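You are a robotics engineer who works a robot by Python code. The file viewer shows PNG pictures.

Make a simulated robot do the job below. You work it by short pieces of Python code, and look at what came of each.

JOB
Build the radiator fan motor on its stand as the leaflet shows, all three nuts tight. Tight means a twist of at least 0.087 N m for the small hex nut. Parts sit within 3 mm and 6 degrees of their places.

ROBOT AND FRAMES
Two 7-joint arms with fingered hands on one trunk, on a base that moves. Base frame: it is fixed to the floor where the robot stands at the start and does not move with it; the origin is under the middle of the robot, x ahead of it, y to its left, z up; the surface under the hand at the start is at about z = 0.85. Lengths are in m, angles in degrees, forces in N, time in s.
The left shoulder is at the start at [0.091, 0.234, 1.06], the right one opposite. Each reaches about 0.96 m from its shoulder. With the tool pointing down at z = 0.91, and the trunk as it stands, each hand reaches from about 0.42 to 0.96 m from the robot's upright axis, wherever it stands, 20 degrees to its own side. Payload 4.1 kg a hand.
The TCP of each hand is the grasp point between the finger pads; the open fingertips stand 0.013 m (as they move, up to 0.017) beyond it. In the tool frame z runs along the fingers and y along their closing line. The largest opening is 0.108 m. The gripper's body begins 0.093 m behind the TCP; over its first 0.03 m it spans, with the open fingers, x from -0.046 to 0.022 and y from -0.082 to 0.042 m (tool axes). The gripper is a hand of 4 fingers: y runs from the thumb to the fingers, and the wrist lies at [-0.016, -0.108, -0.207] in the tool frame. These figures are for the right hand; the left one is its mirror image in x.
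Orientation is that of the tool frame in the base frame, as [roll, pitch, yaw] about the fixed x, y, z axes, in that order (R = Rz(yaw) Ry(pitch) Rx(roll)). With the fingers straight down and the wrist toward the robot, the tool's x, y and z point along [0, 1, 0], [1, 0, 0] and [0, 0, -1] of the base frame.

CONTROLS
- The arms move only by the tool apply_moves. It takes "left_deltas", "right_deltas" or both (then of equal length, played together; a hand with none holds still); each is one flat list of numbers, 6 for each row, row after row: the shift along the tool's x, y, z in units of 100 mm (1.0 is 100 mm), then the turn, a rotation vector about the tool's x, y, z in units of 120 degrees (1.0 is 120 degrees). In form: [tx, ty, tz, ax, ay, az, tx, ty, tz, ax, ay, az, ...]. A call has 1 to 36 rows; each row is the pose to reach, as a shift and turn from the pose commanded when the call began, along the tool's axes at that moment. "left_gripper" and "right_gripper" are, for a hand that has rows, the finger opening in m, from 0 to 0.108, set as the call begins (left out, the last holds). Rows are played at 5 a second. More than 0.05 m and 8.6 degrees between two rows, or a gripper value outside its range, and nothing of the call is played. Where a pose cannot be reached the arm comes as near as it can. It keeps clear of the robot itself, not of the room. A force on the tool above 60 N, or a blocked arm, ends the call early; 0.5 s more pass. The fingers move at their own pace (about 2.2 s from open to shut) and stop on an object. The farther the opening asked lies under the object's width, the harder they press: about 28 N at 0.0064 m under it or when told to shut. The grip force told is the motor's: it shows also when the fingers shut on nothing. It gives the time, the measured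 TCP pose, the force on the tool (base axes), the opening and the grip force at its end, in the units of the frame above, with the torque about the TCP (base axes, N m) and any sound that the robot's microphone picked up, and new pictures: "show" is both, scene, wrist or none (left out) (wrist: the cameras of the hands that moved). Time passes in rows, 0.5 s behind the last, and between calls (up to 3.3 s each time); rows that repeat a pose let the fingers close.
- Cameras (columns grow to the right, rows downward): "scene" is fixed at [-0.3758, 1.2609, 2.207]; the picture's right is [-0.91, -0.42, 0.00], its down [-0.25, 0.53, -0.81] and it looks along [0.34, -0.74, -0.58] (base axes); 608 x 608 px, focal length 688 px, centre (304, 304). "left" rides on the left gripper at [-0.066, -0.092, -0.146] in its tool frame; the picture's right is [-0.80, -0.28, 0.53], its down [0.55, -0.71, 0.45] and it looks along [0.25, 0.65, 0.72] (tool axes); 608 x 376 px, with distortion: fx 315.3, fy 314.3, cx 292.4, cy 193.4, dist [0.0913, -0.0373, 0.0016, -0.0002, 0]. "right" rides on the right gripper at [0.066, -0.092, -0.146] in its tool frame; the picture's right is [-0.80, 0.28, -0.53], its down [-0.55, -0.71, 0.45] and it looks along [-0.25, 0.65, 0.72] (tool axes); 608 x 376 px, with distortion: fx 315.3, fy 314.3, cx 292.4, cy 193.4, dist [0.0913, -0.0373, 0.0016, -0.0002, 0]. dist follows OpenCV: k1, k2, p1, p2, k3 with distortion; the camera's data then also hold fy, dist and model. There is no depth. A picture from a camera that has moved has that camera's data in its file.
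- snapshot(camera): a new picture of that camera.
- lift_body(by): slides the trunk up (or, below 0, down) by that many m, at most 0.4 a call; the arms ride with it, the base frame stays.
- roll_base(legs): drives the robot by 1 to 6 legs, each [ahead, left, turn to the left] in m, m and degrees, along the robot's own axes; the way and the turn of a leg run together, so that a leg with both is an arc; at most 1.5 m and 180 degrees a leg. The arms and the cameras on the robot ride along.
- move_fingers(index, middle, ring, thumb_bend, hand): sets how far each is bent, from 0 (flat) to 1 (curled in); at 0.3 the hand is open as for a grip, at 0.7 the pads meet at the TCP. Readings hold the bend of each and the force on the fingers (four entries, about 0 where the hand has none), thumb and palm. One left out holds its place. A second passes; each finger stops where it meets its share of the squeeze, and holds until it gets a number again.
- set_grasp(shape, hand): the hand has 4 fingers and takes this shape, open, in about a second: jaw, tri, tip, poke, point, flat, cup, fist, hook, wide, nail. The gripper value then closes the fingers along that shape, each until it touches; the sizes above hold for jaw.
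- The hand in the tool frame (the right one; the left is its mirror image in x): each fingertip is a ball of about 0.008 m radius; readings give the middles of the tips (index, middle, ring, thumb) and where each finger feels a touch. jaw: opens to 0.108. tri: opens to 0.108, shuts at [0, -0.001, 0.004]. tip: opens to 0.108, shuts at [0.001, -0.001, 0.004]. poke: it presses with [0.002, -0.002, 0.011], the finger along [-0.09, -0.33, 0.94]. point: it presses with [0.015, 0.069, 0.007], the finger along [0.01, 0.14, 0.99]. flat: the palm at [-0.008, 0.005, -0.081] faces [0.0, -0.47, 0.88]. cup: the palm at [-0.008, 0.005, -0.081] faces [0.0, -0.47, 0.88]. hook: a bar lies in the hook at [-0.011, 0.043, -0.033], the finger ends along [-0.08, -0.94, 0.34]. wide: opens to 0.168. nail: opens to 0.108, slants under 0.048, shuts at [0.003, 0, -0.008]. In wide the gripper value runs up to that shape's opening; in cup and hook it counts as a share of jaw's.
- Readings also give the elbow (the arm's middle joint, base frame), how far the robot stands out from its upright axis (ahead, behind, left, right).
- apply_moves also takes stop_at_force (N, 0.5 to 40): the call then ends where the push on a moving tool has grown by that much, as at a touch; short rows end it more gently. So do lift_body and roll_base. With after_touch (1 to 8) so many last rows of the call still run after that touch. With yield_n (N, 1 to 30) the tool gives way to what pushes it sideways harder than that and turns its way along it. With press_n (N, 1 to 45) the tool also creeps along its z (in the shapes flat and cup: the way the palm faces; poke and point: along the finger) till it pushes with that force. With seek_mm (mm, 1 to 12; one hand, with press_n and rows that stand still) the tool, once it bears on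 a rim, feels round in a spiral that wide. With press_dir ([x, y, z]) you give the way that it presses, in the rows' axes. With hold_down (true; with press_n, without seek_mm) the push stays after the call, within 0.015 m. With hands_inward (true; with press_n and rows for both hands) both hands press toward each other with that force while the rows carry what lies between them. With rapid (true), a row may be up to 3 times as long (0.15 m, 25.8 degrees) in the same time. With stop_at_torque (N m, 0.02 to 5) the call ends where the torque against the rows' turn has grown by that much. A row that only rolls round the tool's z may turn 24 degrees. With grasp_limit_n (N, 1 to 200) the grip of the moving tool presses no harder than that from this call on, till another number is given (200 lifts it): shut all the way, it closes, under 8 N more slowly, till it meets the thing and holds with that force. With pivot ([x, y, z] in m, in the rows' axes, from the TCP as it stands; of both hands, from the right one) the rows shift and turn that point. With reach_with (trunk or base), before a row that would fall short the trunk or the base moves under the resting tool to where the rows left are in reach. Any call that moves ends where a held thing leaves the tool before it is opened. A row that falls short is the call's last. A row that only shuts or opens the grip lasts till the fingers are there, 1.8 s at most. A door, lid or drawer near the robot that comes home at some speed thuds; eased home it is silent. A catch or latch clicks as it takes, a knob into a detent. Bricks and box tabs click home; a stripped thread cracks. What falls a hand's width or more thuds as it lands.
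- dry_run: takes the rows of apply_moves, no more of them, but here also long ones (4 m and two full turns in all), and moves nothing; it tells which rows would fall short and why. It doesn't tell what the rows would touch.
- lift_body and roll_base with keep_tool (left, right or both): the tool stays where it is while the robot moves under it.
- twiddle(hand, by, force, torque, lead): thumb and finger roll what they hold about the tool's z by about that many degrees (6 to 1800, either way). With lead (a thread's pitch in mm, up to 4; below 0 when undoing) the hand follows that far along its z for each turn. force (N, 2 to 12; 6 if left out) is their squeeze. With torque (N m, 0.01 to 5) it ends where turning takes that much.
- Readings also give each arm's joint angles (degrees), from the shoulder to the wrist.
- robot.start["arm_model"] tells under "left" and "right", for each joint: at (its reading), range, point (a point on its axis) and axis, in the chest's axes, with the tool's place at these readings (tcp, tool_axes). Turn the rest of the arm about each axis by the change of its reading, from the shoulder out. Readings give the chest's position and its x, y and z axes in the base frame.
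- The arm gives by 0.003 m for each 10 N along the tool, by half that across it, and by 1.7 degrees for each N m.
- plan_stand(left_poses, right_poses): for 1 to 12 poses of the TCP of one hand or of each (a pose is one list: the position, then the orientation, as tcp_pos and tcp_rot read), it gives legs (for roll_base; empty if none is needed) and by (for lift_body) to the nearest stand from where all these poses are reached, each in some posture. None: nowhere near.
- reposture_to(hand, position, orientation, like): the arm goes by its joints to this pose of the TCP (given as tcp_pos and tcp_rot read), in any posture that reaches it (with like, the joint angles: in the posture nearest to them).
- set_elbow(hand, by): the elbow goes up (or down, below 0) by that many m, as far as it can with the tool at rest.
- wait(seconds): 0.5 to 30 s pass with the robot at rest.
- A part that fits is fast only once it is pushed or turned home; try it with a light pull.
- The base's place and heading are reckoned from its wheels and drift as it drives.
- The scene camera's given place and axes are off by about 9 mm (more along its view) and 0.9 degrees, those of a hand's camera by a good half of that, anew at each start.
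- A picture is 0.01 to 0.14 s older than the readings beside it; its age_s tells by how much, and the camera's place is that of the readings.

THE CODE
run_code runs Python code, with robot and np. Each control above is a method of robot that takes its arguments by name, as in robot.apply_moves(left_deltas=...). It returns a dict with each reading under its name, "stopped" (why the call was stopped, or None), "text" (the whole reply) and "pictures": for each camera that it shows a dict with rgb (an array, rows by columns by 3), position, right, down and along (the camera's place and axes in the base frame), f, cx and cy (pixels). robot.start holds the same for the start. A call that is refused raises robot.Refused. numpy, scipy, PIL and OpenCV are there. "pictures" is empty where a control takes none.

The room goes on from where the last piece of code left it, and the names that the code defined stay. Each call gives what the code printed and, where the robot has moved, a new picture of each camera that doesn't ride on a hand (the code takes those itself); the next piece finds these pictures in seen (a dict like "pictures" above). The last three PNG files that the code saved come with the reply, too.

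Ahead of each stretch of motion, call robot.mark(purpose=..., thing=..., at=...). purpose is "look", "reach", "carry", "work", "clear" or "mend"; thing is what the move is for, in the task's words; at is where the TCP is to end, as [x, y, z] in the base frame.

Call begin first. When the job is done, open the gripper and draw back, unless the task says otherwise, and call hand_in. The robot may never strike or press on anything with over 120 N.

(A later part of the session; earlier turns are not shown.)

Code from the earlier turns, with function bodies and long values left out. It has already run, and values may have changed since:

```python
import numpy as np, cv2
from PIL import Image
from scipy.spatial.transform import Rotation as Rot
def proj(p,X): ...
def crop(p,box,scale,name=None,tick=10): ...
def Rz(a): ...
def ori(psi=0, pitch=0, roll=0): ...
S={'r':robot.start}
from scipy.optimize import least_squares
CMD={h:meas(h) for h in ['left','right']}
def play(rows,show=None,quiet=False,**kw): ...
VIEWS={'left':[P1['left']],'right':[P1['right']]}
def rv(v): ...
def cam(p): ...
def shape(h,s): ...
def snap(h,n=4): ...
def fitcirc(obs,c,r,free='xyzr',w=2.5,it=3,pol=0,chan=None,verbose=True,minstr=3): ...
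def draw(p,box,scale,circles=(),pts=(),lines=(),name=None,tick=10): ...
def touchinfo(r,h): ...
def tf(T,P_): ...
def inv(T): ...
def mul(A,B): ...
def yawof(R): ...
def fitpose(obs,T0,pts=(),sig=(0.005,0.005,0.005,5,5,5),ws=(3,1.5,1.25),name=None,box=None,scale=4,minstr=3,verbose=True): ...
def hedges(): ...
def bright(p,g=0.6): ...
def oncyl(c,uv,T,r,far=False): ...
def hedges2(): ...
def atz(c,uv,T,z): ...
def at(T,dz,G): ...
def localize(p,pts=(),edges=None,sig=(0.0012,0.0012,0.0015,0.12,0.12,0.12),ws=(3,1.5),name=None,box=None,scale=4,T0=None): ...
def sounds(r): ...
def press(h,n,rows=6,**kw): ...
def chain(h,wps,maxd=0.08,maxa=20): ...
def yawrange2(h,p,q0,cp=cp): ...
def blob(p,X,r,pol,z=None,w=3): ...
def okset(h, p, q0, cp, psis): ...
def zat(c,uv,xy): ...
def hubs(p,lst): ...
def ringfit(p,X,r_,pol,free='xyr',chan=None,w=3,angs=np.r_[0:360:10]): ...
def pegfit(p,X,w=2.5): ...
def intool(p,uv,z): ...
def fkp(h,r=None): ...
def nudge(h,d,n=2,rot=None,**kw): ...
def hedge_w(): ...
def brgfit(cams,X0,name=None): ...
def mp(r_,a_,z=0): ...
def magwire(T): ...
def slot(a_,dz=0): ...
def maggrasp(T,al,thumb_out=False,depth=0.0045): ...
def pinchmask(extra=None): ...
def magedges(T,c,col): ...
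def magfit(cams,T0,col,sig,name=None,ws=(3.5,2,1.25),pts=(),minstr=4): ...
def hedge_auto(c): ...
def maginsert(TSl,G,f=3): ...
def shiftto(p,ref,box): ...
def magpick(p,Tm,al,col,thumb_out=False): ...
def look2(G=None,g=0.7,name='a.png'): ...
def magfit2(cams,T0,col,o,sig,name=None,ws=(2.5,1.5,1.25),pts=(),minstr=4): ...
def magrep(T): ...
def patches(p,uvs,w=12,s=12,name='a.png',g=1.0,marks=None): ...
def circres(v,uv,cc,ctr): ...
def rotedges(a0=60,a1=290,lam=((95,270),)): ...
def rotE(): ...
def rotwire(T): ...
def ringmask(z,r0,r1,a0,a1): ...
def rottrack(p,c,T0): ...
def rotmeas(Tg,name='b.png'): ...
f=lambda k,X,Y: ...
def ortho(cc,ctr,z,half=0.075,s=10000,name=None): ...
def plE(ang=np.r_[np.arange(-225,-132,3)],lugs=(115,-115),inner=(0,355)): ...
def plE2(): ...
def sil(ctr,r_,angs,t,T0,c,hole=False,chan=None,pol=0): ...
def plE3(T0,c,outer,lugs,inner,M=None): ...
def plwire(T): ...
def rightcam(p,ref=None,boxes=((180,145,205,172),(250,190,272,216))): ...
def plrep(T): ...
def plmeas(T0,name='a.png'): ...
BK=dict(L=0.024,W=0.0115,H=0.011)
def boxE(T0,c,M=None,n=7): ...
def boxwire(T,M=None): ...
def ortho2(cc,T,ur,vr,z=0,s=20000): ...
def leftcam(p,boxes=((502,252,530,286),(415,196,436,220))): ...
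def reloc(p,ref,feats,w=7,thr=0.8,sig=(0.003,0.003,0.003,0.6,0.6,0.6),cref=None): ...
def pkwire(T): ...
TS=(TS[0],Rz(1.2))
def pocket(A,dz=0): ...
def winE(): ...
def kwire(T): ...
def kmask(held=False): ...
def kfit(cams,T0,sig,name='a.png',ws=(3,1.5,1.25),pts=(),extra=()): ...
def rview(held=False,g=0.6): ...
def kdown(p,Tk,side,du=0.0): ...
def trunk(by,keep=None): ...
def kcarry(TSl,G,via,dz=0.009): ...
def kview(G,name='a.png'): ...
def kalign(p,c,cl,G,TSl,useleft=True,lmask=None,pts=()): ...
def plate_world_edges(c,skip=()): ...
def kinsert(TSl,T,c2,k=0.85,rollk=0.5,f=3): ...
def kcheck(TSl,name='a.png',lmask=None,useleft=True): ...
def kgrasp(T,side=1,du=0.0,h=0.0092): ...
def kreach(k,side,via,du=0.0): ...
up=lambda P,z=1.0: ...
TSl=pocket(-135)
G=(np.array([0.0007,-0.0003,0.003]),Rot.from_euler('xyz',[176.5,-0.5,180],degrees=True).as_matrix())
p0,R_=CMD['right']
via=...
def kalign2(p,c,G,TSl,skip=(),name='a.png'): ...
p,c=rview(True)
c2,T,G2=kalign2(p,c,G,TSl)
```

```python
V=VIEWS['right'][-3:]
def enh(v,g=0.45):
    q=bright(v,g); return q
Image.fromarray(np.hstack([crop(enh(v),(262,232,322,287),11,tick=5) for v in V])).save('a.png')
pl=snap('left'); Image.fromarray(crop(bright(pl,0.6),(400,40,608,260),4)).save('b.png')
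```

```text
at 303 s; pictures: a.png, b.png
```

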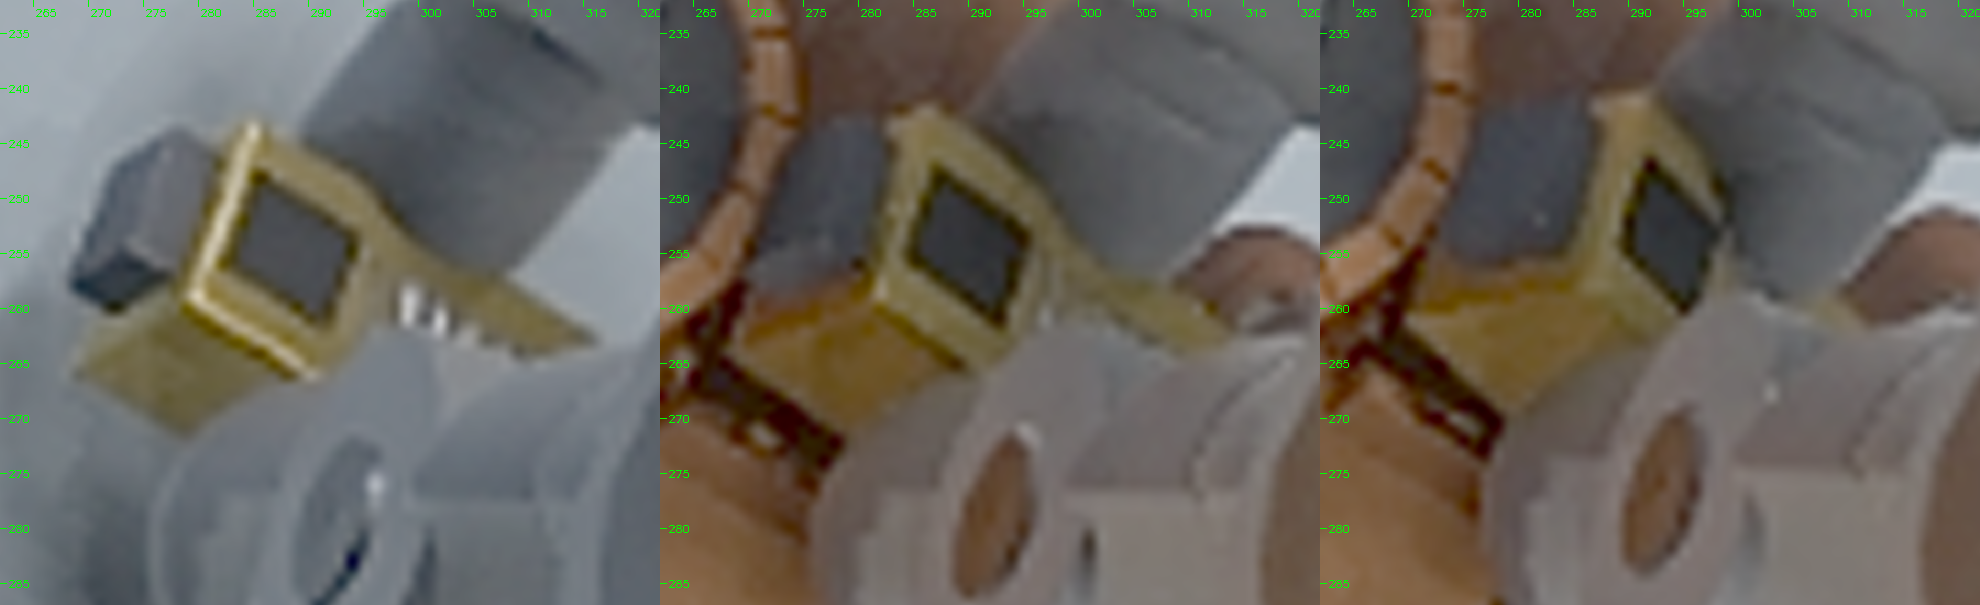

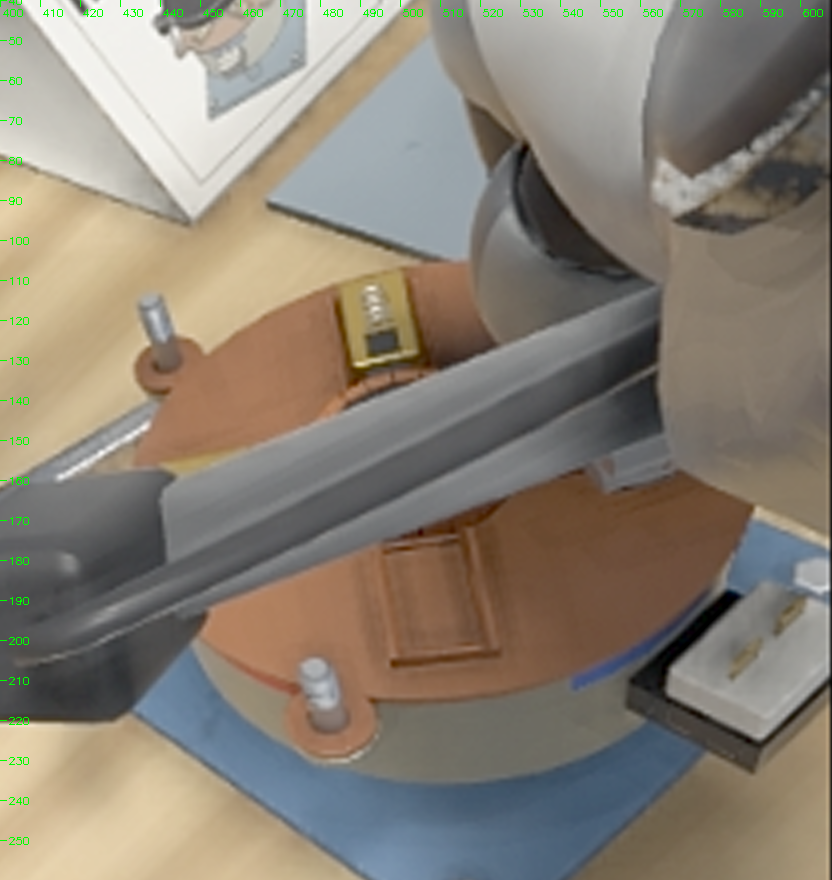

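```python
a_,b_,w_=-0.0108,-0.0038,0.00305; L_,W_,H_=0.012,0.0059,0.0115
MP=[(-L_,W_,0),(-L_,-W_,0),(-L_,-W_,-H_),(a_,w_,0),(a_,-w_,0),(b_,-w_,0),(b_,w_,0)]
UV=[[(285,243),(279.2,259),(268.4,266),(285.4,247.3),(282.5,255.8),(291.6,261.6),(294.7,253.6)],
    [(286.2,241.6),(281.2,258.8),(268.6,264),(287.1,247.2),(284.3,255.3),(292.8,262),(295.6,253.6)],
    [(291.5,240.4),(287.5,257.6),(269.7,260.6),(292,246.1),(289.3,253.4),(295.2,260.6),(298.2,253.1)]]
ims=[]
for v,uv in zip(V,UV):
    cv=bright(cam(v),0.45)
    def res(x):
        Gx=(x[:3],rv(x[3:])@G[1]); Tx=mul(cv['T'],Gx)
        piv=tf(Gx,np.array([0,0,-0.0012]))[0]
        return np.r_[((proj(cv,tf(Tx,np.array(MP)))-uv)/0.5).ravel(),(piv-[0.0007,-0.001,0.0042])/[0.001,0.0004,0.0008],x[3]/0.05,x[5]/0.03]
    s=least_squares(res,np.r_[G[0],0,0,0],x_scale=[1e-3]*3+[1e-2]*3); Gx=(s.x[:3],rv(s.x[3:])@G[1]); Tx=mul(cv['T'],Gx)
    Q=mul(inv(TSl),Tx); print(s.x[:3].round(4),np.degrees(s.x[3:]).round(1),'cost',round(s.cost,1),'in pocket: rpy',Rot.from_matrix(Q[1]).as_euler('xyz',degrees=True).round(1))
    for nm,X in (('front bottom',(-L_,0,-H_)),('rear bottom',(L_,0,-H_)),('carbon bottom',(-0.0155,0,-0.0092)),('carbon top',(-0.0155,0,-0.0022))):
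        print('   ',nm,((tf(Q,np.array(X))[0]+[0.033,0,H_])*1000).round(1))
    ims.append(draw(cv,(262,232,322,287),11,lines=kwire(Tx),tick=5))
Image.fromarray(np.hstack(ims)).save('a.png')
xc=fitcirc([(c2,np.r_[0:360:10])],np.array([0.4800,0.2005,0.953]),0.0165,free='xyr',w=3)
xc=fitcirc([(c2,np.r_[0:360:10])],np.array([0.4800,0.2005,0.953]),0.0165,free='xyzr',w=3)
Image.fromarray(draw(c2,(200,190,300,290),9,circles=[xc])).save('b.png')
```

```text
[ 0.0009 -0.0008  0.003 ] [1.  0.7 0.5] cost 2.5 in pocket: rpy [ -2.8   0.8 140.8]
    front bottom [254.2 245.1 -71.4]
    rear bottom [235.6 260.3 -71.7]
    carbon bottom [256.8 242.9 -69.1]
    carbon top [256.5 242.6 -62.1]
[ 0.0007 -0.0008  0.0029] [ 0.3  8.1 -0.1] cost 1.7 in pocket: rpy [-0.1  8.4  1.7]
    front bottom [19.8 -0.8  9.6]
    rear bottom [43.5 -0.1  6.1]
    carbon bottom [16.6 -0.9 12.4]
    carbon top [17.7 -0.8 19.4]
[ 0.0003 -0.0005  0.0024] [ 2.7 24.5  0.2] cost 7.9 in pocket: rpy [-2.5 24.7  2.5]
    front bottom [18.  -2.  12.2]
    rear bottom [39.8 -1.   2.2]
    carbon bottom [15.7 -2.  15.7]
    carbon top [18.7 -1.6 22.1]
circle [0.4803 0.2004 0.953  0.0156] n [27] med 0.33
circle [ 3.281  -4.932  -6.7465  0.8512] n [27] med 0.33
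at 303 s; pictures: a.png, b.png
```

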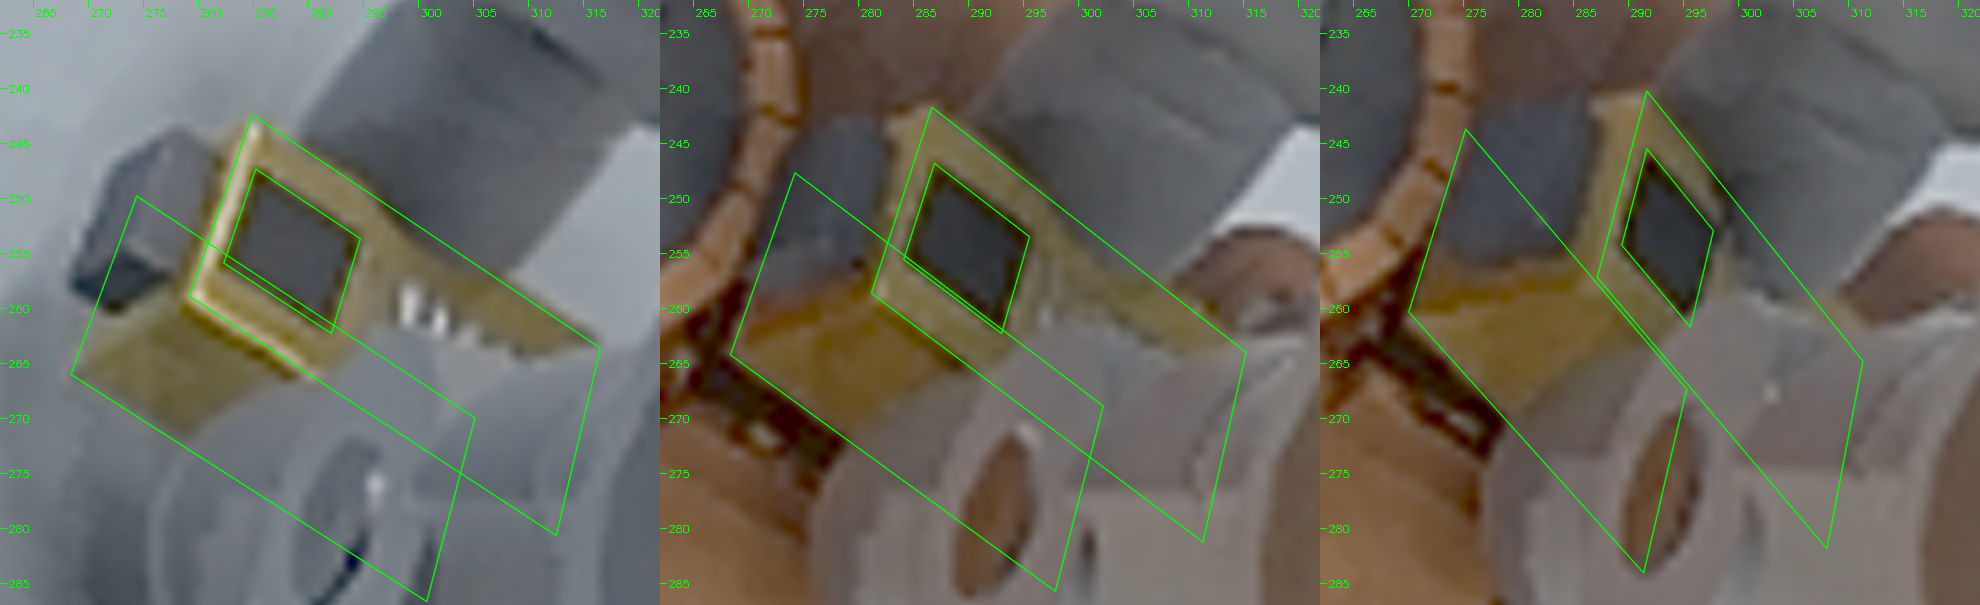

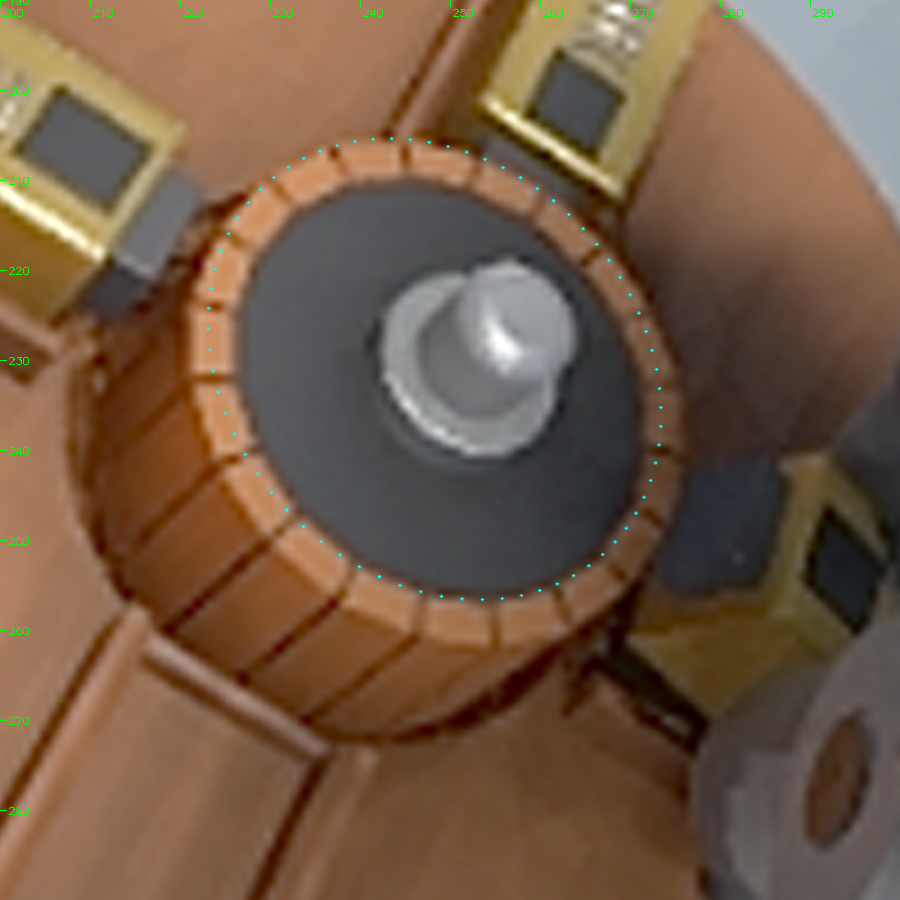

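```python
robot.mark(purpose='mend',thing='carbon brush',at=(TSl[0]+[0,0,0.004]).tolist())
p0,R_=CMD['right']; f0=fkp('right'); D=lambda x,y,z:p0+TSl[1]@np.array([x,y,z])/1000
r=play({'right':[(D(*v),R_) for v in ((0.8,0.3,1.2),(2.6,0.5,1.3),(4.0,0.5,0.8),(4.2,0.5,0.0))]},stop_at_force=4); touchinfo(r,'right'); sounds(r)
print((TSl[1].T@(fkp('right')-f0)*1000).round(1))
def ploc(p,c,skip=()):
    pb=bright(p,0.6); pb.pop('Tfit',None)
    c2=localize(pb,edges=plate_world_edges(c,skip),sig=(0.002,0.002,0.0012,0.15,0.15,1.0),ws=(4,2.5,1.5,1.25)); p['Tfit']=pb['Tfit']; c2['emask']=c['emask']; return c2
Gx=mul(inv(cv['T']),Tx)
p,c=rview(True); c2=ploc(p,c); Tn=mul(c2['T'],Gx); Q=mul(inv(TSl),Tn)
for nm,X in (('front bottom',(-L_,0,-H_)),('rear bottom',(L_,0,-H_)),('carbon bottom',(-0.0155,0,-0.0092))): print('   ',nm,((tf(Q,np.array(X))[0]+[0.033,0,H_])*1000).round(1))
cv=bright(cam(p),0.45)
Image.fromarray(np.hstack([draw(cv,(252,227,322,287),12,lines=kwire(Tn)+pkwire(TS),tick=5),crop(cv,(252,227,322,287),12,tick=5)])).save('a.png')
```

```text
t=304.1 stopped=None
 right p=[0.4544, 0.1728, 0.9605] rpy=[176.2, 0.1, 47.1] psi=-42.9 F=[-1.1, 1.0, 0.4] T=[0.02, -0.01, 0.01] open=0.0043 gf=7.8 elbow=[0.3461, -0.0994, 1.2126] q=[121.0, -1.7, -81.4, 82.5, 93.0, -109.5, 146.6]
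  right_touch: [[0.001, 0.0049, 0.0047], None, None, [0.001, -0.007, 0.0042]]
  right joints allow a turn about the tool's z of: [0.0, -220.0]
  meas-cmd right [ 1.3 -0.1  0.6] [ 0.07 -0.07 -0.  ]
 tips [[0.0011, 0.0084, 0.0049], [-0.0089, -0.0031, -0.0628], [-0.027, -0.0044, -0.0705], [0.0011, -0.0129, 0.0029]] ff [7.6, 0.0, 0.1, 0.2, 8.0, 0.1] bend [0.7, 1.0, 1.0, 0.68]
[3.7 1.6 2.1]
localize d [-0.   0.2 -1. ] [0.13 0.18 0.88] res []
    front bottom [21.9 -0.7 14.1]
    rear bottom [43.7  0.3  4. ]
    carbon bottom [19.7 -0.7 17.6]
at 304 s; pictures: scene, a.png
```

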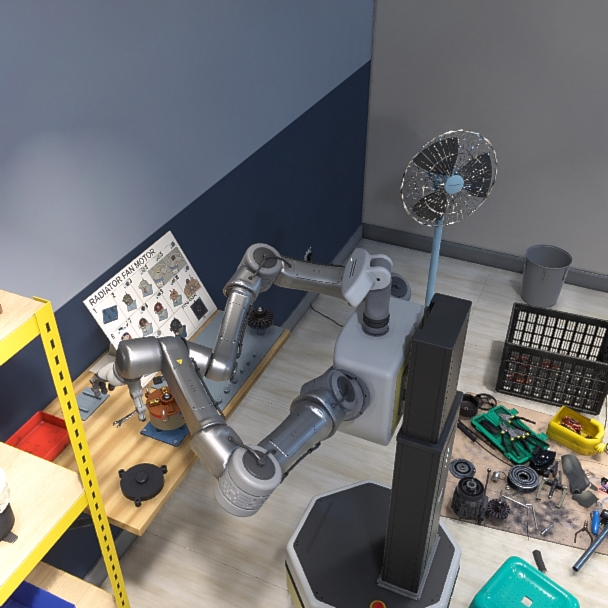

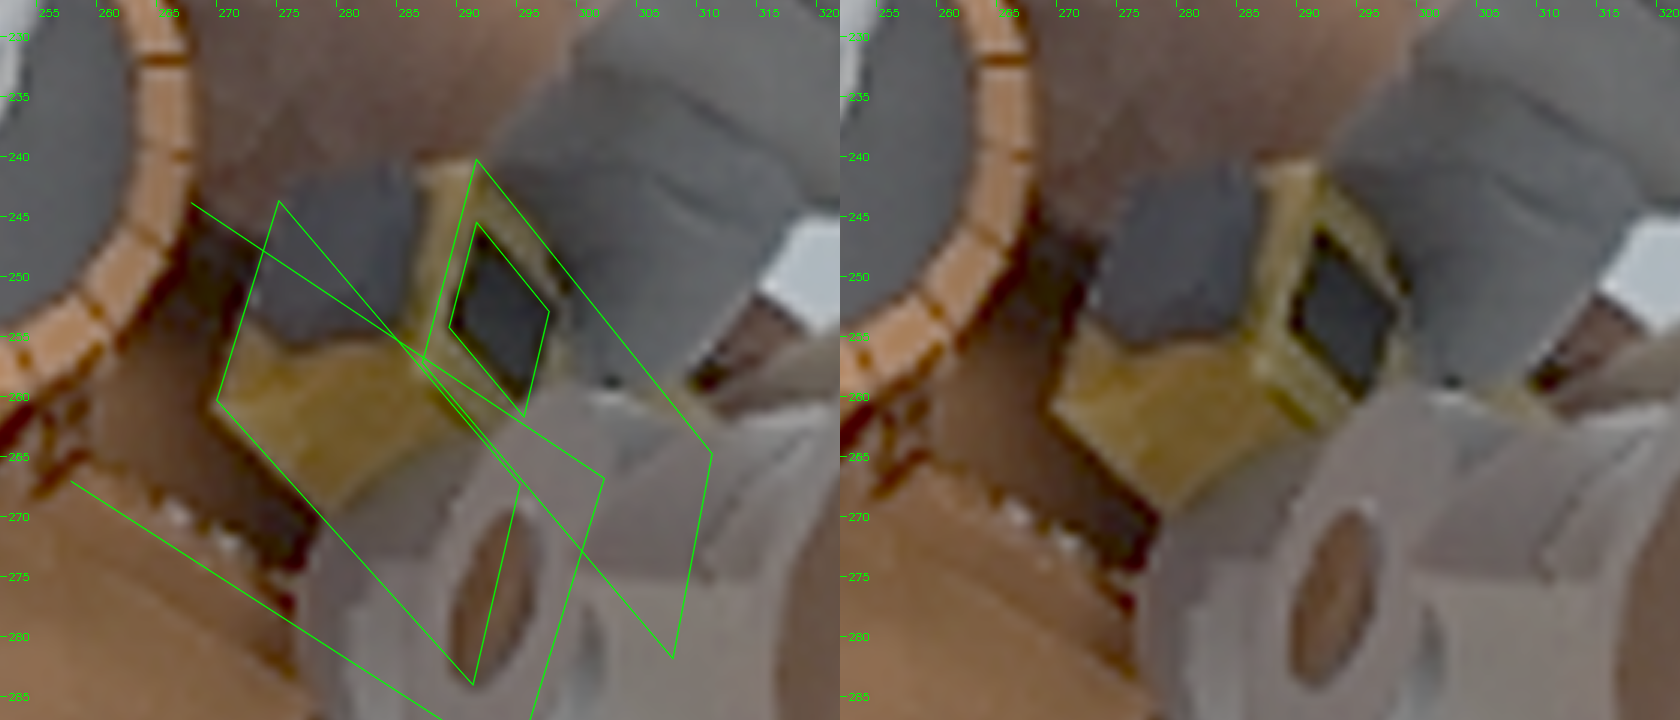

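```python
p0,R_=CMD['right']; f0=fkp('right'); D=lambda x,y,z:p0+TSl[1]@np.array([x,y,z])/1000
r=play({'right':[(D(*v),R_) for v in ((0.7,-0.2,-1.5),(0.7,-0.2,-2.6),(-0.8,-0.2,-3.9),(-2.2,-0.2,-5.0))]},stop_at_force=4); touchinfo(r,'right'); sounds(r)
print((TSl[1].T@(fkp('right')-f0)*1000).round(1))
p,c=rview(True); c2=ploc(p,c); print('pivot',((TSl[1].T@(tf(c2['T'],np.array([0.0007,-0.001,0.0042]))[0]-TSl[0])+[0.033,0,H_])*1000).round(1))
cv=bright(cam(p),0.45)
Image.fromarray(np.hstack([draw(cv,(252,227,322,287),12,lines=kwire(TSl)+pkwire(TS),tick=5),crop(cv,(252,227,322,287),12,tick=5)])).save('a.png')
```

```text
CMD reset to measured
t=305.2 stopped=stopped in row 3 (right hand): the force on the tool changed by as much as was asked; the commanded pose now lies on the row's line, as far along as the tool got
 right p=[0.4525, 0.1714, 0.9606] rpy=[176.2, 0.1, 47.1] psi=-42.9 F=[0.7, 0.8, 1.7] T=[0.01, 0.02, 0.04] open=0.0036 gf=8.4 elbow=[0.3481, -0.101, 1.2131] q=[120.8, -1.6, -81.4, 83.1, 93.0, -109.6, 147.0]
  right_touch: [[0.0014, 0.0053, 0.0042], None, None, [0.0007, -0.007, 0.0033]]
  right joints allow a turn about the tool's z of: [0.0, -220.0]
  stopped in row 3 (right hand): the force on the tool changed by as much as was asked; the commanded pose now lies on the row's line, as far along as the tool got
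  meas-cmd right [0. 0. 0.] [0. 0. 0.]
 tips [[0.0023, 0.0076, 0.0037], [-0.0089, -0.0031, -0.0628], [-0.027, -0.0044, -0.0705], [0.0003, -0.0101, 0.0029]] ff [7.0, 0.0, 0.0, 0.1, 7.1, 0.0] bend [0.7, 1.0, 1.0, 0.69]
[ 2.2 -0.1 -2. ]
localize d [ 0.7  1.2 -0.5] [0.11 0.16 0.61] res []
pivot [38.1  0.4 16.4]
at 305 s; pictures: scene, a.png
```

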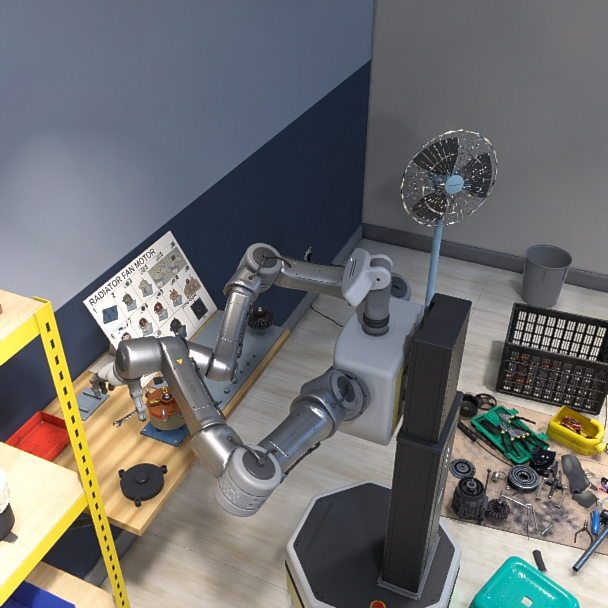

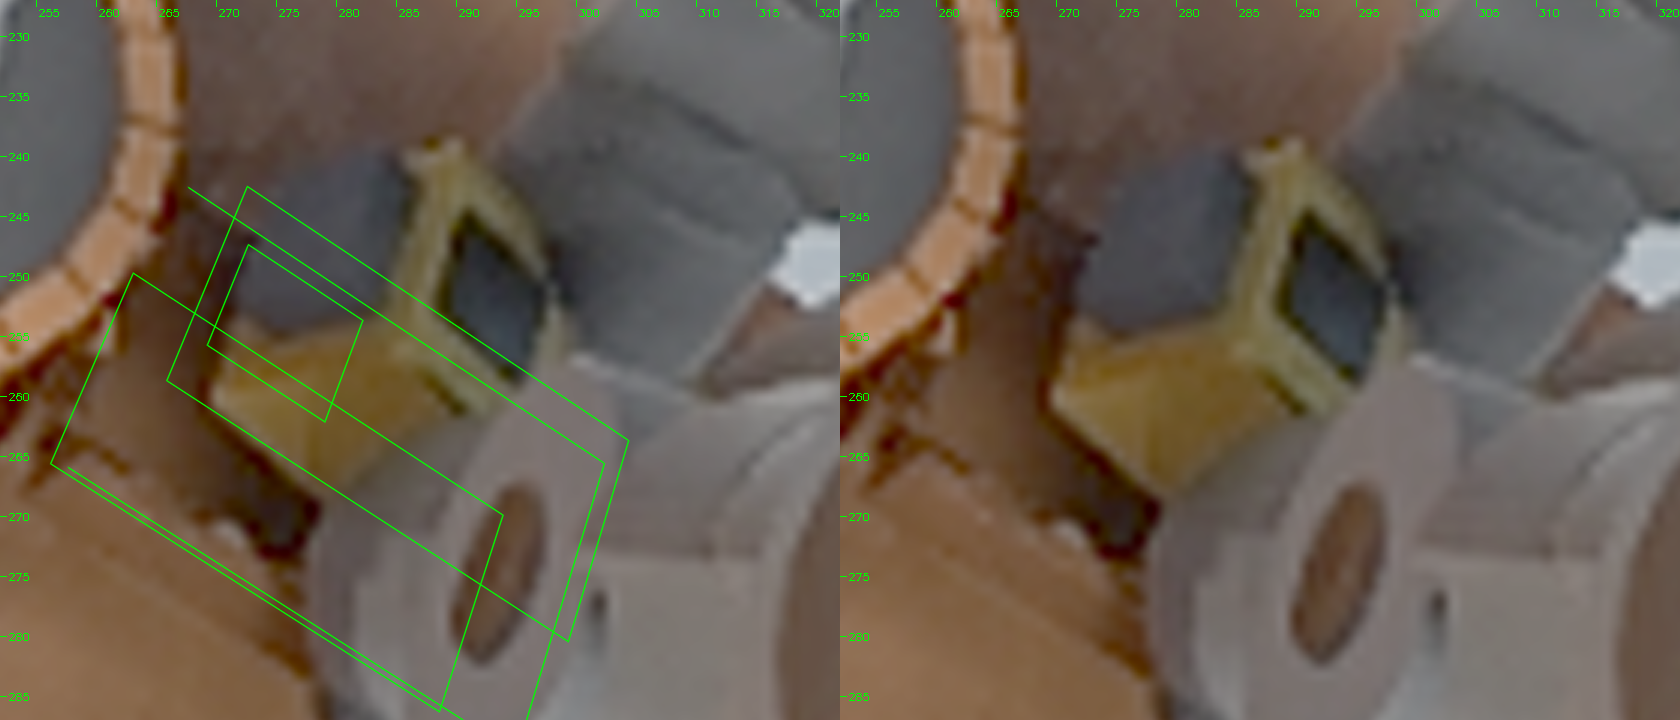

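```python
robot.mark(purpose='clear',thing='carbon brush',at=(CMD['right'][0]+[0,0,0.001]).tolist())
p0,R_=CMD['right']
r=play({'right':[(p0,R_)]*2},right_gripper=0.019); touchinfo(r,'right'); sounds(r)
p,c=rview(False); c2=ploc(p,c); cv=bright(cam(p),0.45)
Image.fromarray(np.hstack([draw(cv,(247,227,322,292),12,lines=kwire(TSl)+pkwire(TS),tick=5),crop(cv,(247,227,322,292),12,tick=5)])).save('a.png')
```

```text
t=306.9 stopped=None
 right p=[0.4525, 0.1706, 0.9592] rpy=[176.2, 0.2, 47.1] psi=-42.9 F=[0.6, 0.3, -0.2] T=[-0.01, -0.01, 0.02] open=0.0192 gf=0.1 elbow=[0.3495, -0.1021, 1.2094] q=[120.7, -1.5, -81.4, 83.3, 93.0, -109.5, 147.1]
  left_mean force: [0.02, 0.03, 0.05]
  right_mean force: [0.37, 0.4, 0.36]
  right joints allow a turn about the tool's z of: [0.0, -220.0]
  meas-cmd right [ 0.  -0.8 -1.4] [-0.07  0.07  0.  ]
 tips [[0.0, 0.017, 0.004], [-0.0086, -0.0036, -0.0506], [-0.0269, -0.0079, -0.06], [-0.0013, -0.0184, 0.0028]] ff [0.0, 0.0, 0.1, 0.0, 0.1, 0.0] bend [0.63, 0.93, 0.95, 0.63]
localize d [ 0.7  0.8 -0.3] [0.12 0.2  0.75] res []
at 307 s; pictures: scene, a.png
```

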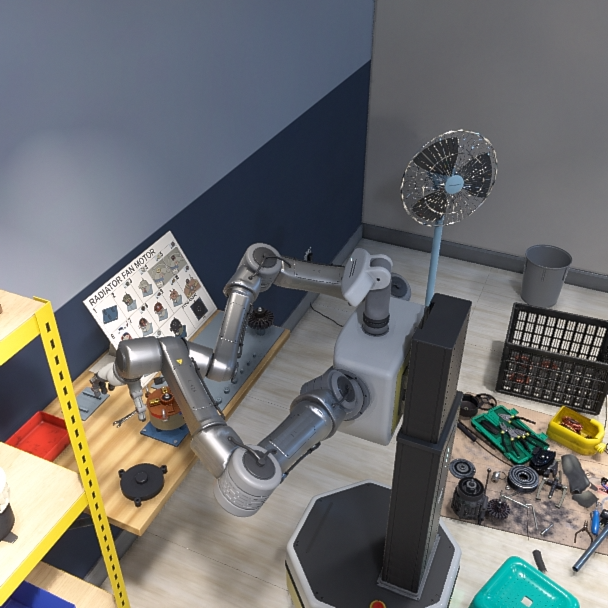

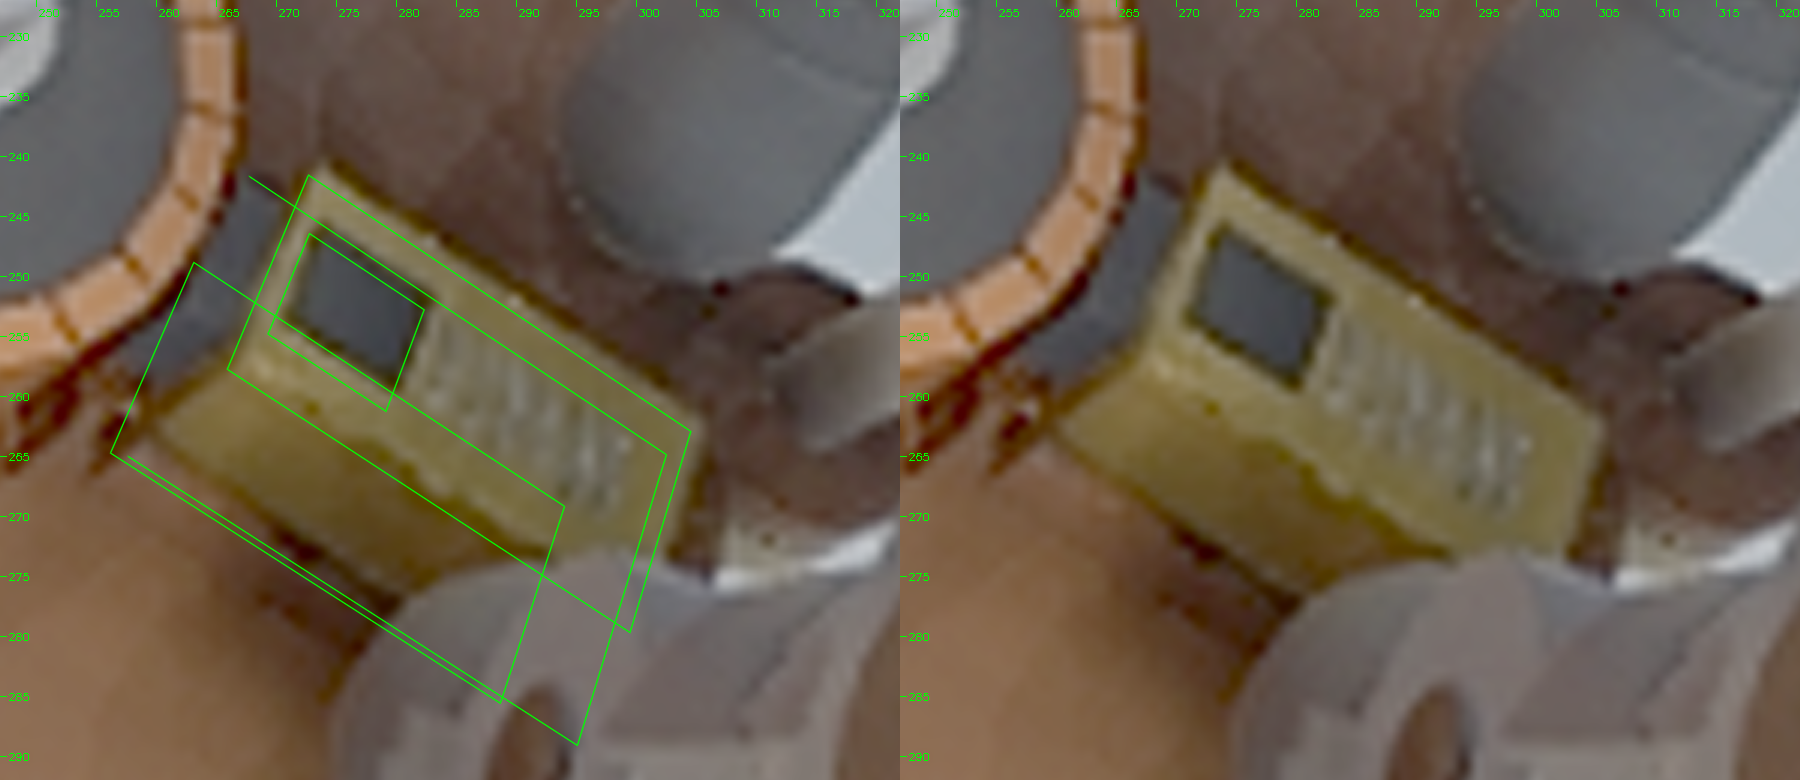

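```python
via=[(np.array([0.49,0.08,1.003]),ori(-48,3)),(np.array([0.525,-0.09,0.985]),ori(-72,2))]
p,c,Tk=kreach(3,-1,via,du=-0.001)
Image.fromarray(draw(c,(0,0,608,376),2,tick=20,circles=[(0.438,-0.25,0.918,0.043)])).save('b.png')
```

```text
16 every row is in reach
right fingertips at the last pose, as now bent (base frame): [[0.521, -0.199, 0.864], [0.513, -0.176, 0.918], [0.495, -0.171, 0.927], [0.521, -0.164, 0.863]]
t=310.6 stopped=None
 right p=[0.5224, -0.1812, 0.8988] rpy=[177.7, 0.3, -1.5] psi=-91.5 F=[-0.3, -0.1, 0.3] T=[0.01, 0.01, 0.01] open=0.0223 gf=0.1 elbow=[0.3603, -0.3097, 1.3054] q=[125.6, 32.0, -116.8, 109.9, 116.7, -87.5, 172.1]
  right joints allow a turn about the tool's z of: [40.0, -150.0]
  meas-cmd right [ 0.3  0.1 -3.1] [-0.29  0.31 -0.21]
pose [ 0.5237 -0.1812  0.8675] yaw -1.51 zaxis [-0.  0.] n 32 med px 0.22 sd [0.11 0.13 0.2 ] [0.05 0.05 0.63]
[-0.4  0.3  0. ]
at 311 s; pictures: scene, a.png, b.png
```

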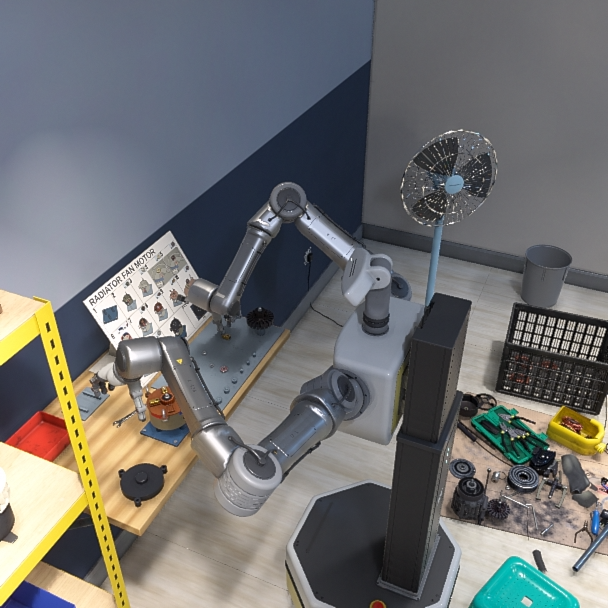

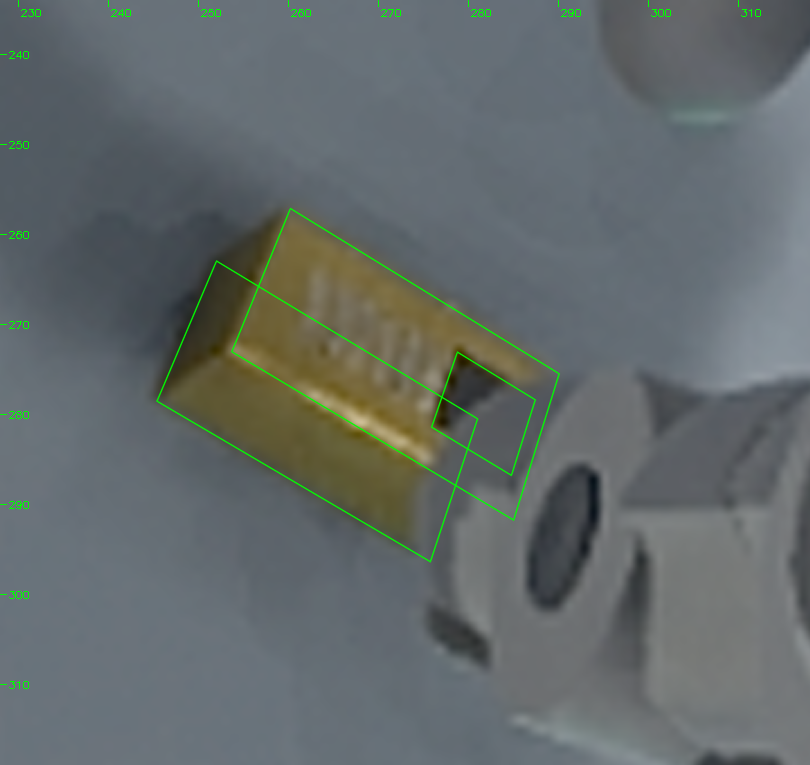

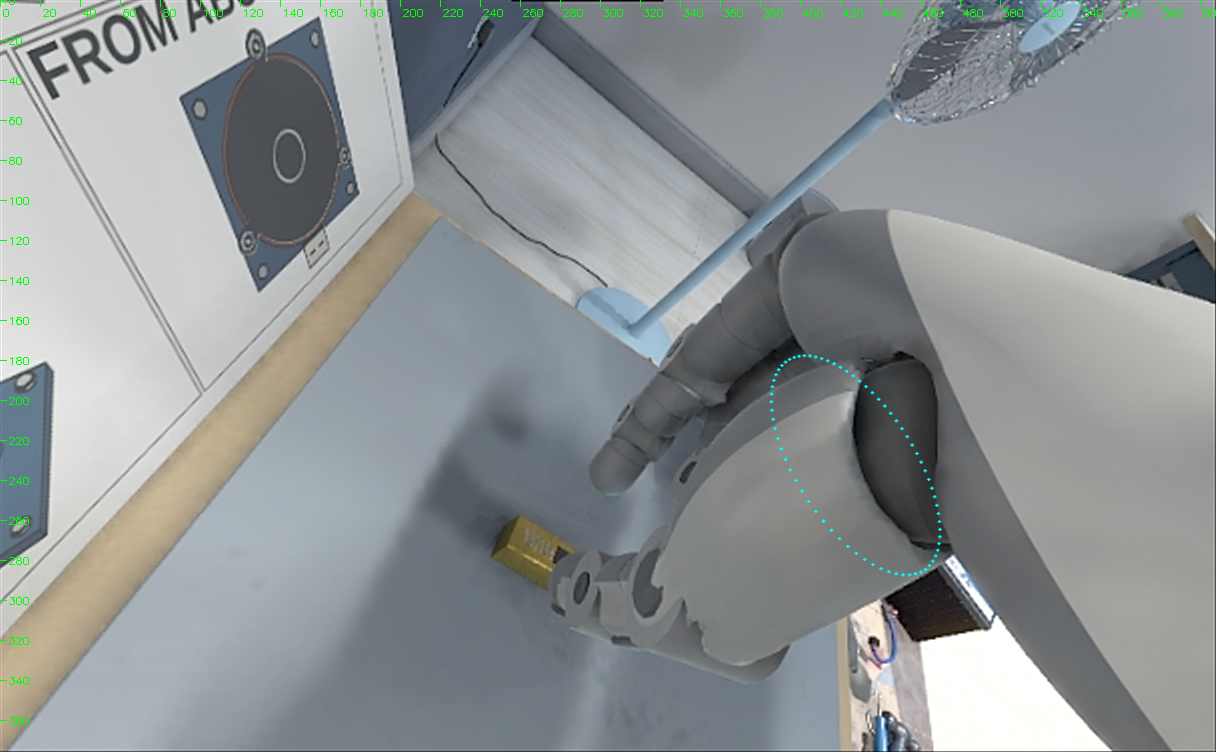

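```python
p,c,Tk,e=kdown(p,Tk,-1,du=-0.001)
touchinfo(S['r'],'right')
if np.linalg.norm(e[:2])<0.0022 and abs(e[2])<0.003:
    p0,R_=CMD['right']; ez=float(np.clip(e[2]+0.0006,-0.002,0))
    r=play({'right':[(p0+np.r_[e[:2]*0.6,ez],R_)]*4},right_gripper=0.0,grasp_limit_n=8); touchinfo(r,'right')
```

```text
track [-0.5 -0.  -3.2]
[ 0.5217 -0.181   0.8689]
  CMD reset to measured
t=312.8 stopped=stopped in row 5 (right hand): the force on the tool changed by as much as was asked; the commanded pose now lies on the row's line, as far along as the tool got
 right p=[0.5221, -0.1815, 0.8704] rpy=[177.8, 0.2, -1.4] psi=-91.4 F=[-0.2, -0.1, 1.7] T=[0.01, 0.01, 0.03] open=0.0231 gf=0.1 elbow=[0.3652, -0.29, 1.2976] q=[125.8, 28.9, -121.2, 110.2, 116.8, -82.0, 172.6]
  right_touch: [None, None, None, [0.0023, -0.0226, 0.0134]]
  right joints allow a turn about the tool's z of: [40.0, -150.0]
  stopped in row 5 (right hand): the force on the tool changed by as much as was asked; the commanded pose now lies on the row's line, as far along as the tool got
  meas-cmd right [0. 0. 0.] [0. 0. 0.]
pose [ 0.5243 -0.1812  0.8676] yaw -1.61 zaxis [-0.01  0.  ] n 43 med px 0.32 sd [0.19 0.28 0.4 ] [0.05 0.05 0.5 ]
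err [ 0.7  1.3 -0.8] tool [ 0.7 -1.3  0.7]
 tips [[-0.0001, 0.0193, 0.0043], [-0.0086, -0.0036, -0.0506], [-0.027, -0.0065, -0.0597], [-0.0012, -0.0188, 0.0035]] ff [0.0, 0.0, 0.0, 0.0, 1.0, 0.0] bend [0.61, 0.93, 0.95, 0.62]
t=314.9 stopped=None
 right p=[0.5209, -0.181, 0.8697] rpy=[177.8, 0.2, -1.4] psi=-91.4 F=[0.7, -0.6, 0.8] T=[0.02, 0.01, 0.03] open=0.0095 gf=7.7 elbow=[0.367, -0.287, 1.2972] q=[125.7, 28.8, -121.2, 110.1, 116.8, -82.0, 172.7]
  left_mean force: [-0.42, 0.03, -0.41]
  right_mean force: [0.05, -0.01, 0.93]
  right_touch: [[0.0009, 0.0069, 0.0047], None, None, [0.0005, -0.0072, 0.0052]]
  right joints allow a turn about the tool's z of: [40.0, -150.0]
  meas-cmd right [-1.6 -0.3 -0.5] [0. 0. 0.]
 tips [[0.0014, 0.012, 0.0044], [-0.0084, -0.004, -0.061], [-0.0272, -0.006, -0.0692], [0.0004, -0.0122, 0.0027]] ff [6.9, 0.1, 0.0, 0.0, 7.9, 0.0] bend [0.67, 0.99, 1.0, 0.68]
at 315 s; pictures: scene, a.png
```

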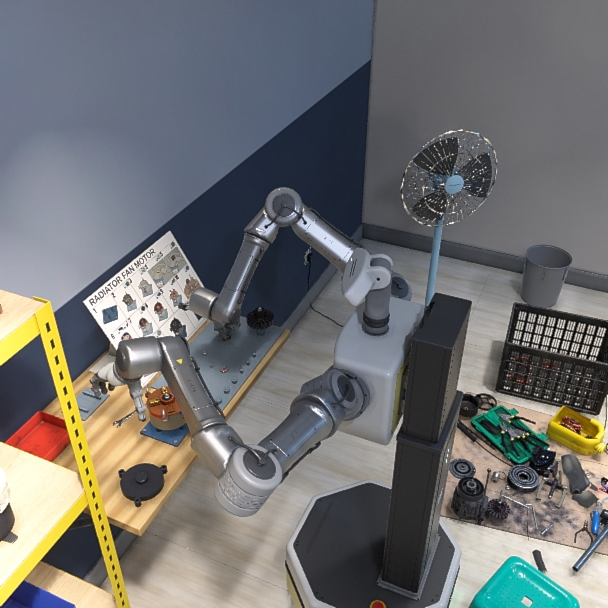

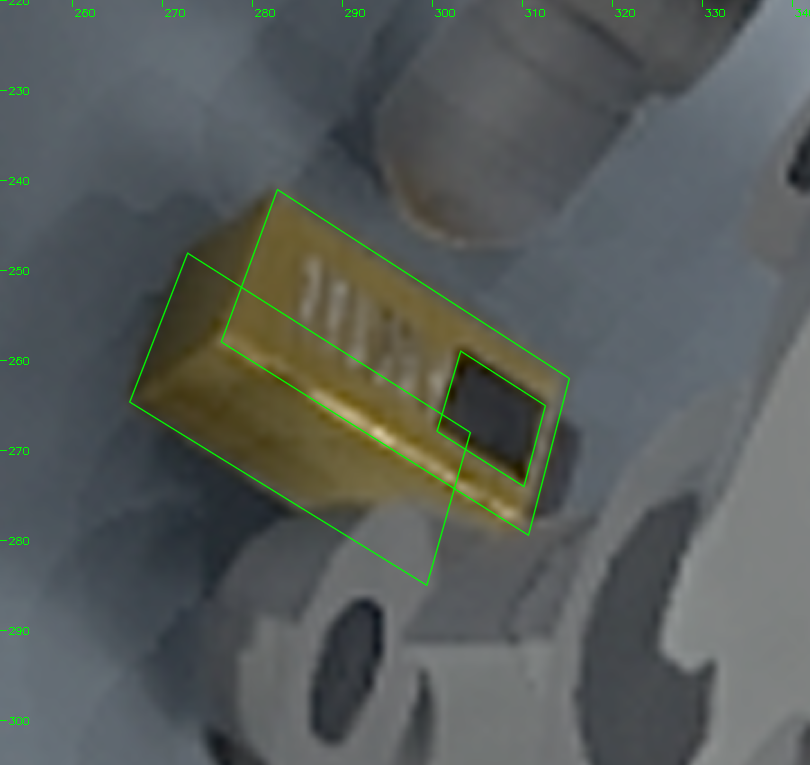

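```python
TSl=pocket(135)
robot.mark(purpose='carry',thing='carbon brush',at=(TSl[0]+[0,0,0.003]).tolist())
p0,R_=CMD['right']
r=play({'right':[(p0+[0,0,z],R_) for z in (0.0015,0.004,0.009,0.014)]}); touchinfo(r,'right')
p,c=rview(True); c=bright(cam(p),0.5); c['emask']=kmask(True)
Gn=(np.array([0.003,-0.0003,0.0025]),Rot.from_euler('xyz',[177,0,180],degrees=True).as_matrix()@Rz(180))
T=kfit([c],mul(c['T'],Gn),(0.001,0.001,0.001,3,3,2))
G1=mul(inv(c['T']),T); print(G1[0].round(4),Rot.from_matrix(G1[1]@Rz(180)).as_euler('xyz',degrees=True).round(1))
```

```text
t=316.2 stopped=None
 right p=[0.5212, -0.1812, 0.8842] rpy=[177.8, 0.2, -1.4] psi=-91.4 F=[-0.3, 0.2, 0.1] T=[-0.01, 0.01, -0.02] open=0.0099 gf=8.1 elbow=[0.3592, -0.2921, 1.3057] q=[126.9, 29.6, -120.6, 110.0, 117.7, -83.2, 171.7]
  right_touch: [[0.0011, 0.0065, 0.0037], None, None, [0.0016, -0.006, 0.0042]]
  right joints allow a turn about the tool's z of: [40.0, -150.0]
  meas-cmd right [-1.3 -0.5  0. ] [0. 0. 0.]
 tips [[0.0014, 0.012, 0.0044], [-0.0094, -0.003, -0.0628], [-0.0267, -0.004, -0.071], [-0.0001, -0.012, 0.003]] ff [6.6, 0.0, 0.0, 0.1, 6.5, 0.0] bend [0.67, 1.0, 1.0, 0.67]
pose [ 0.5236 -0.1823  0.8821] yaw -1.28 zaxis [-1.87 -0.38] n 25 med px 0.17 sd [0.33 0.53 0.71] [2.16 1.61 1.16]
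[0.0027 0.0004 0.0023] [177.4  -2.1 180. ]
at 316 s; pictures: scene, a.png
```

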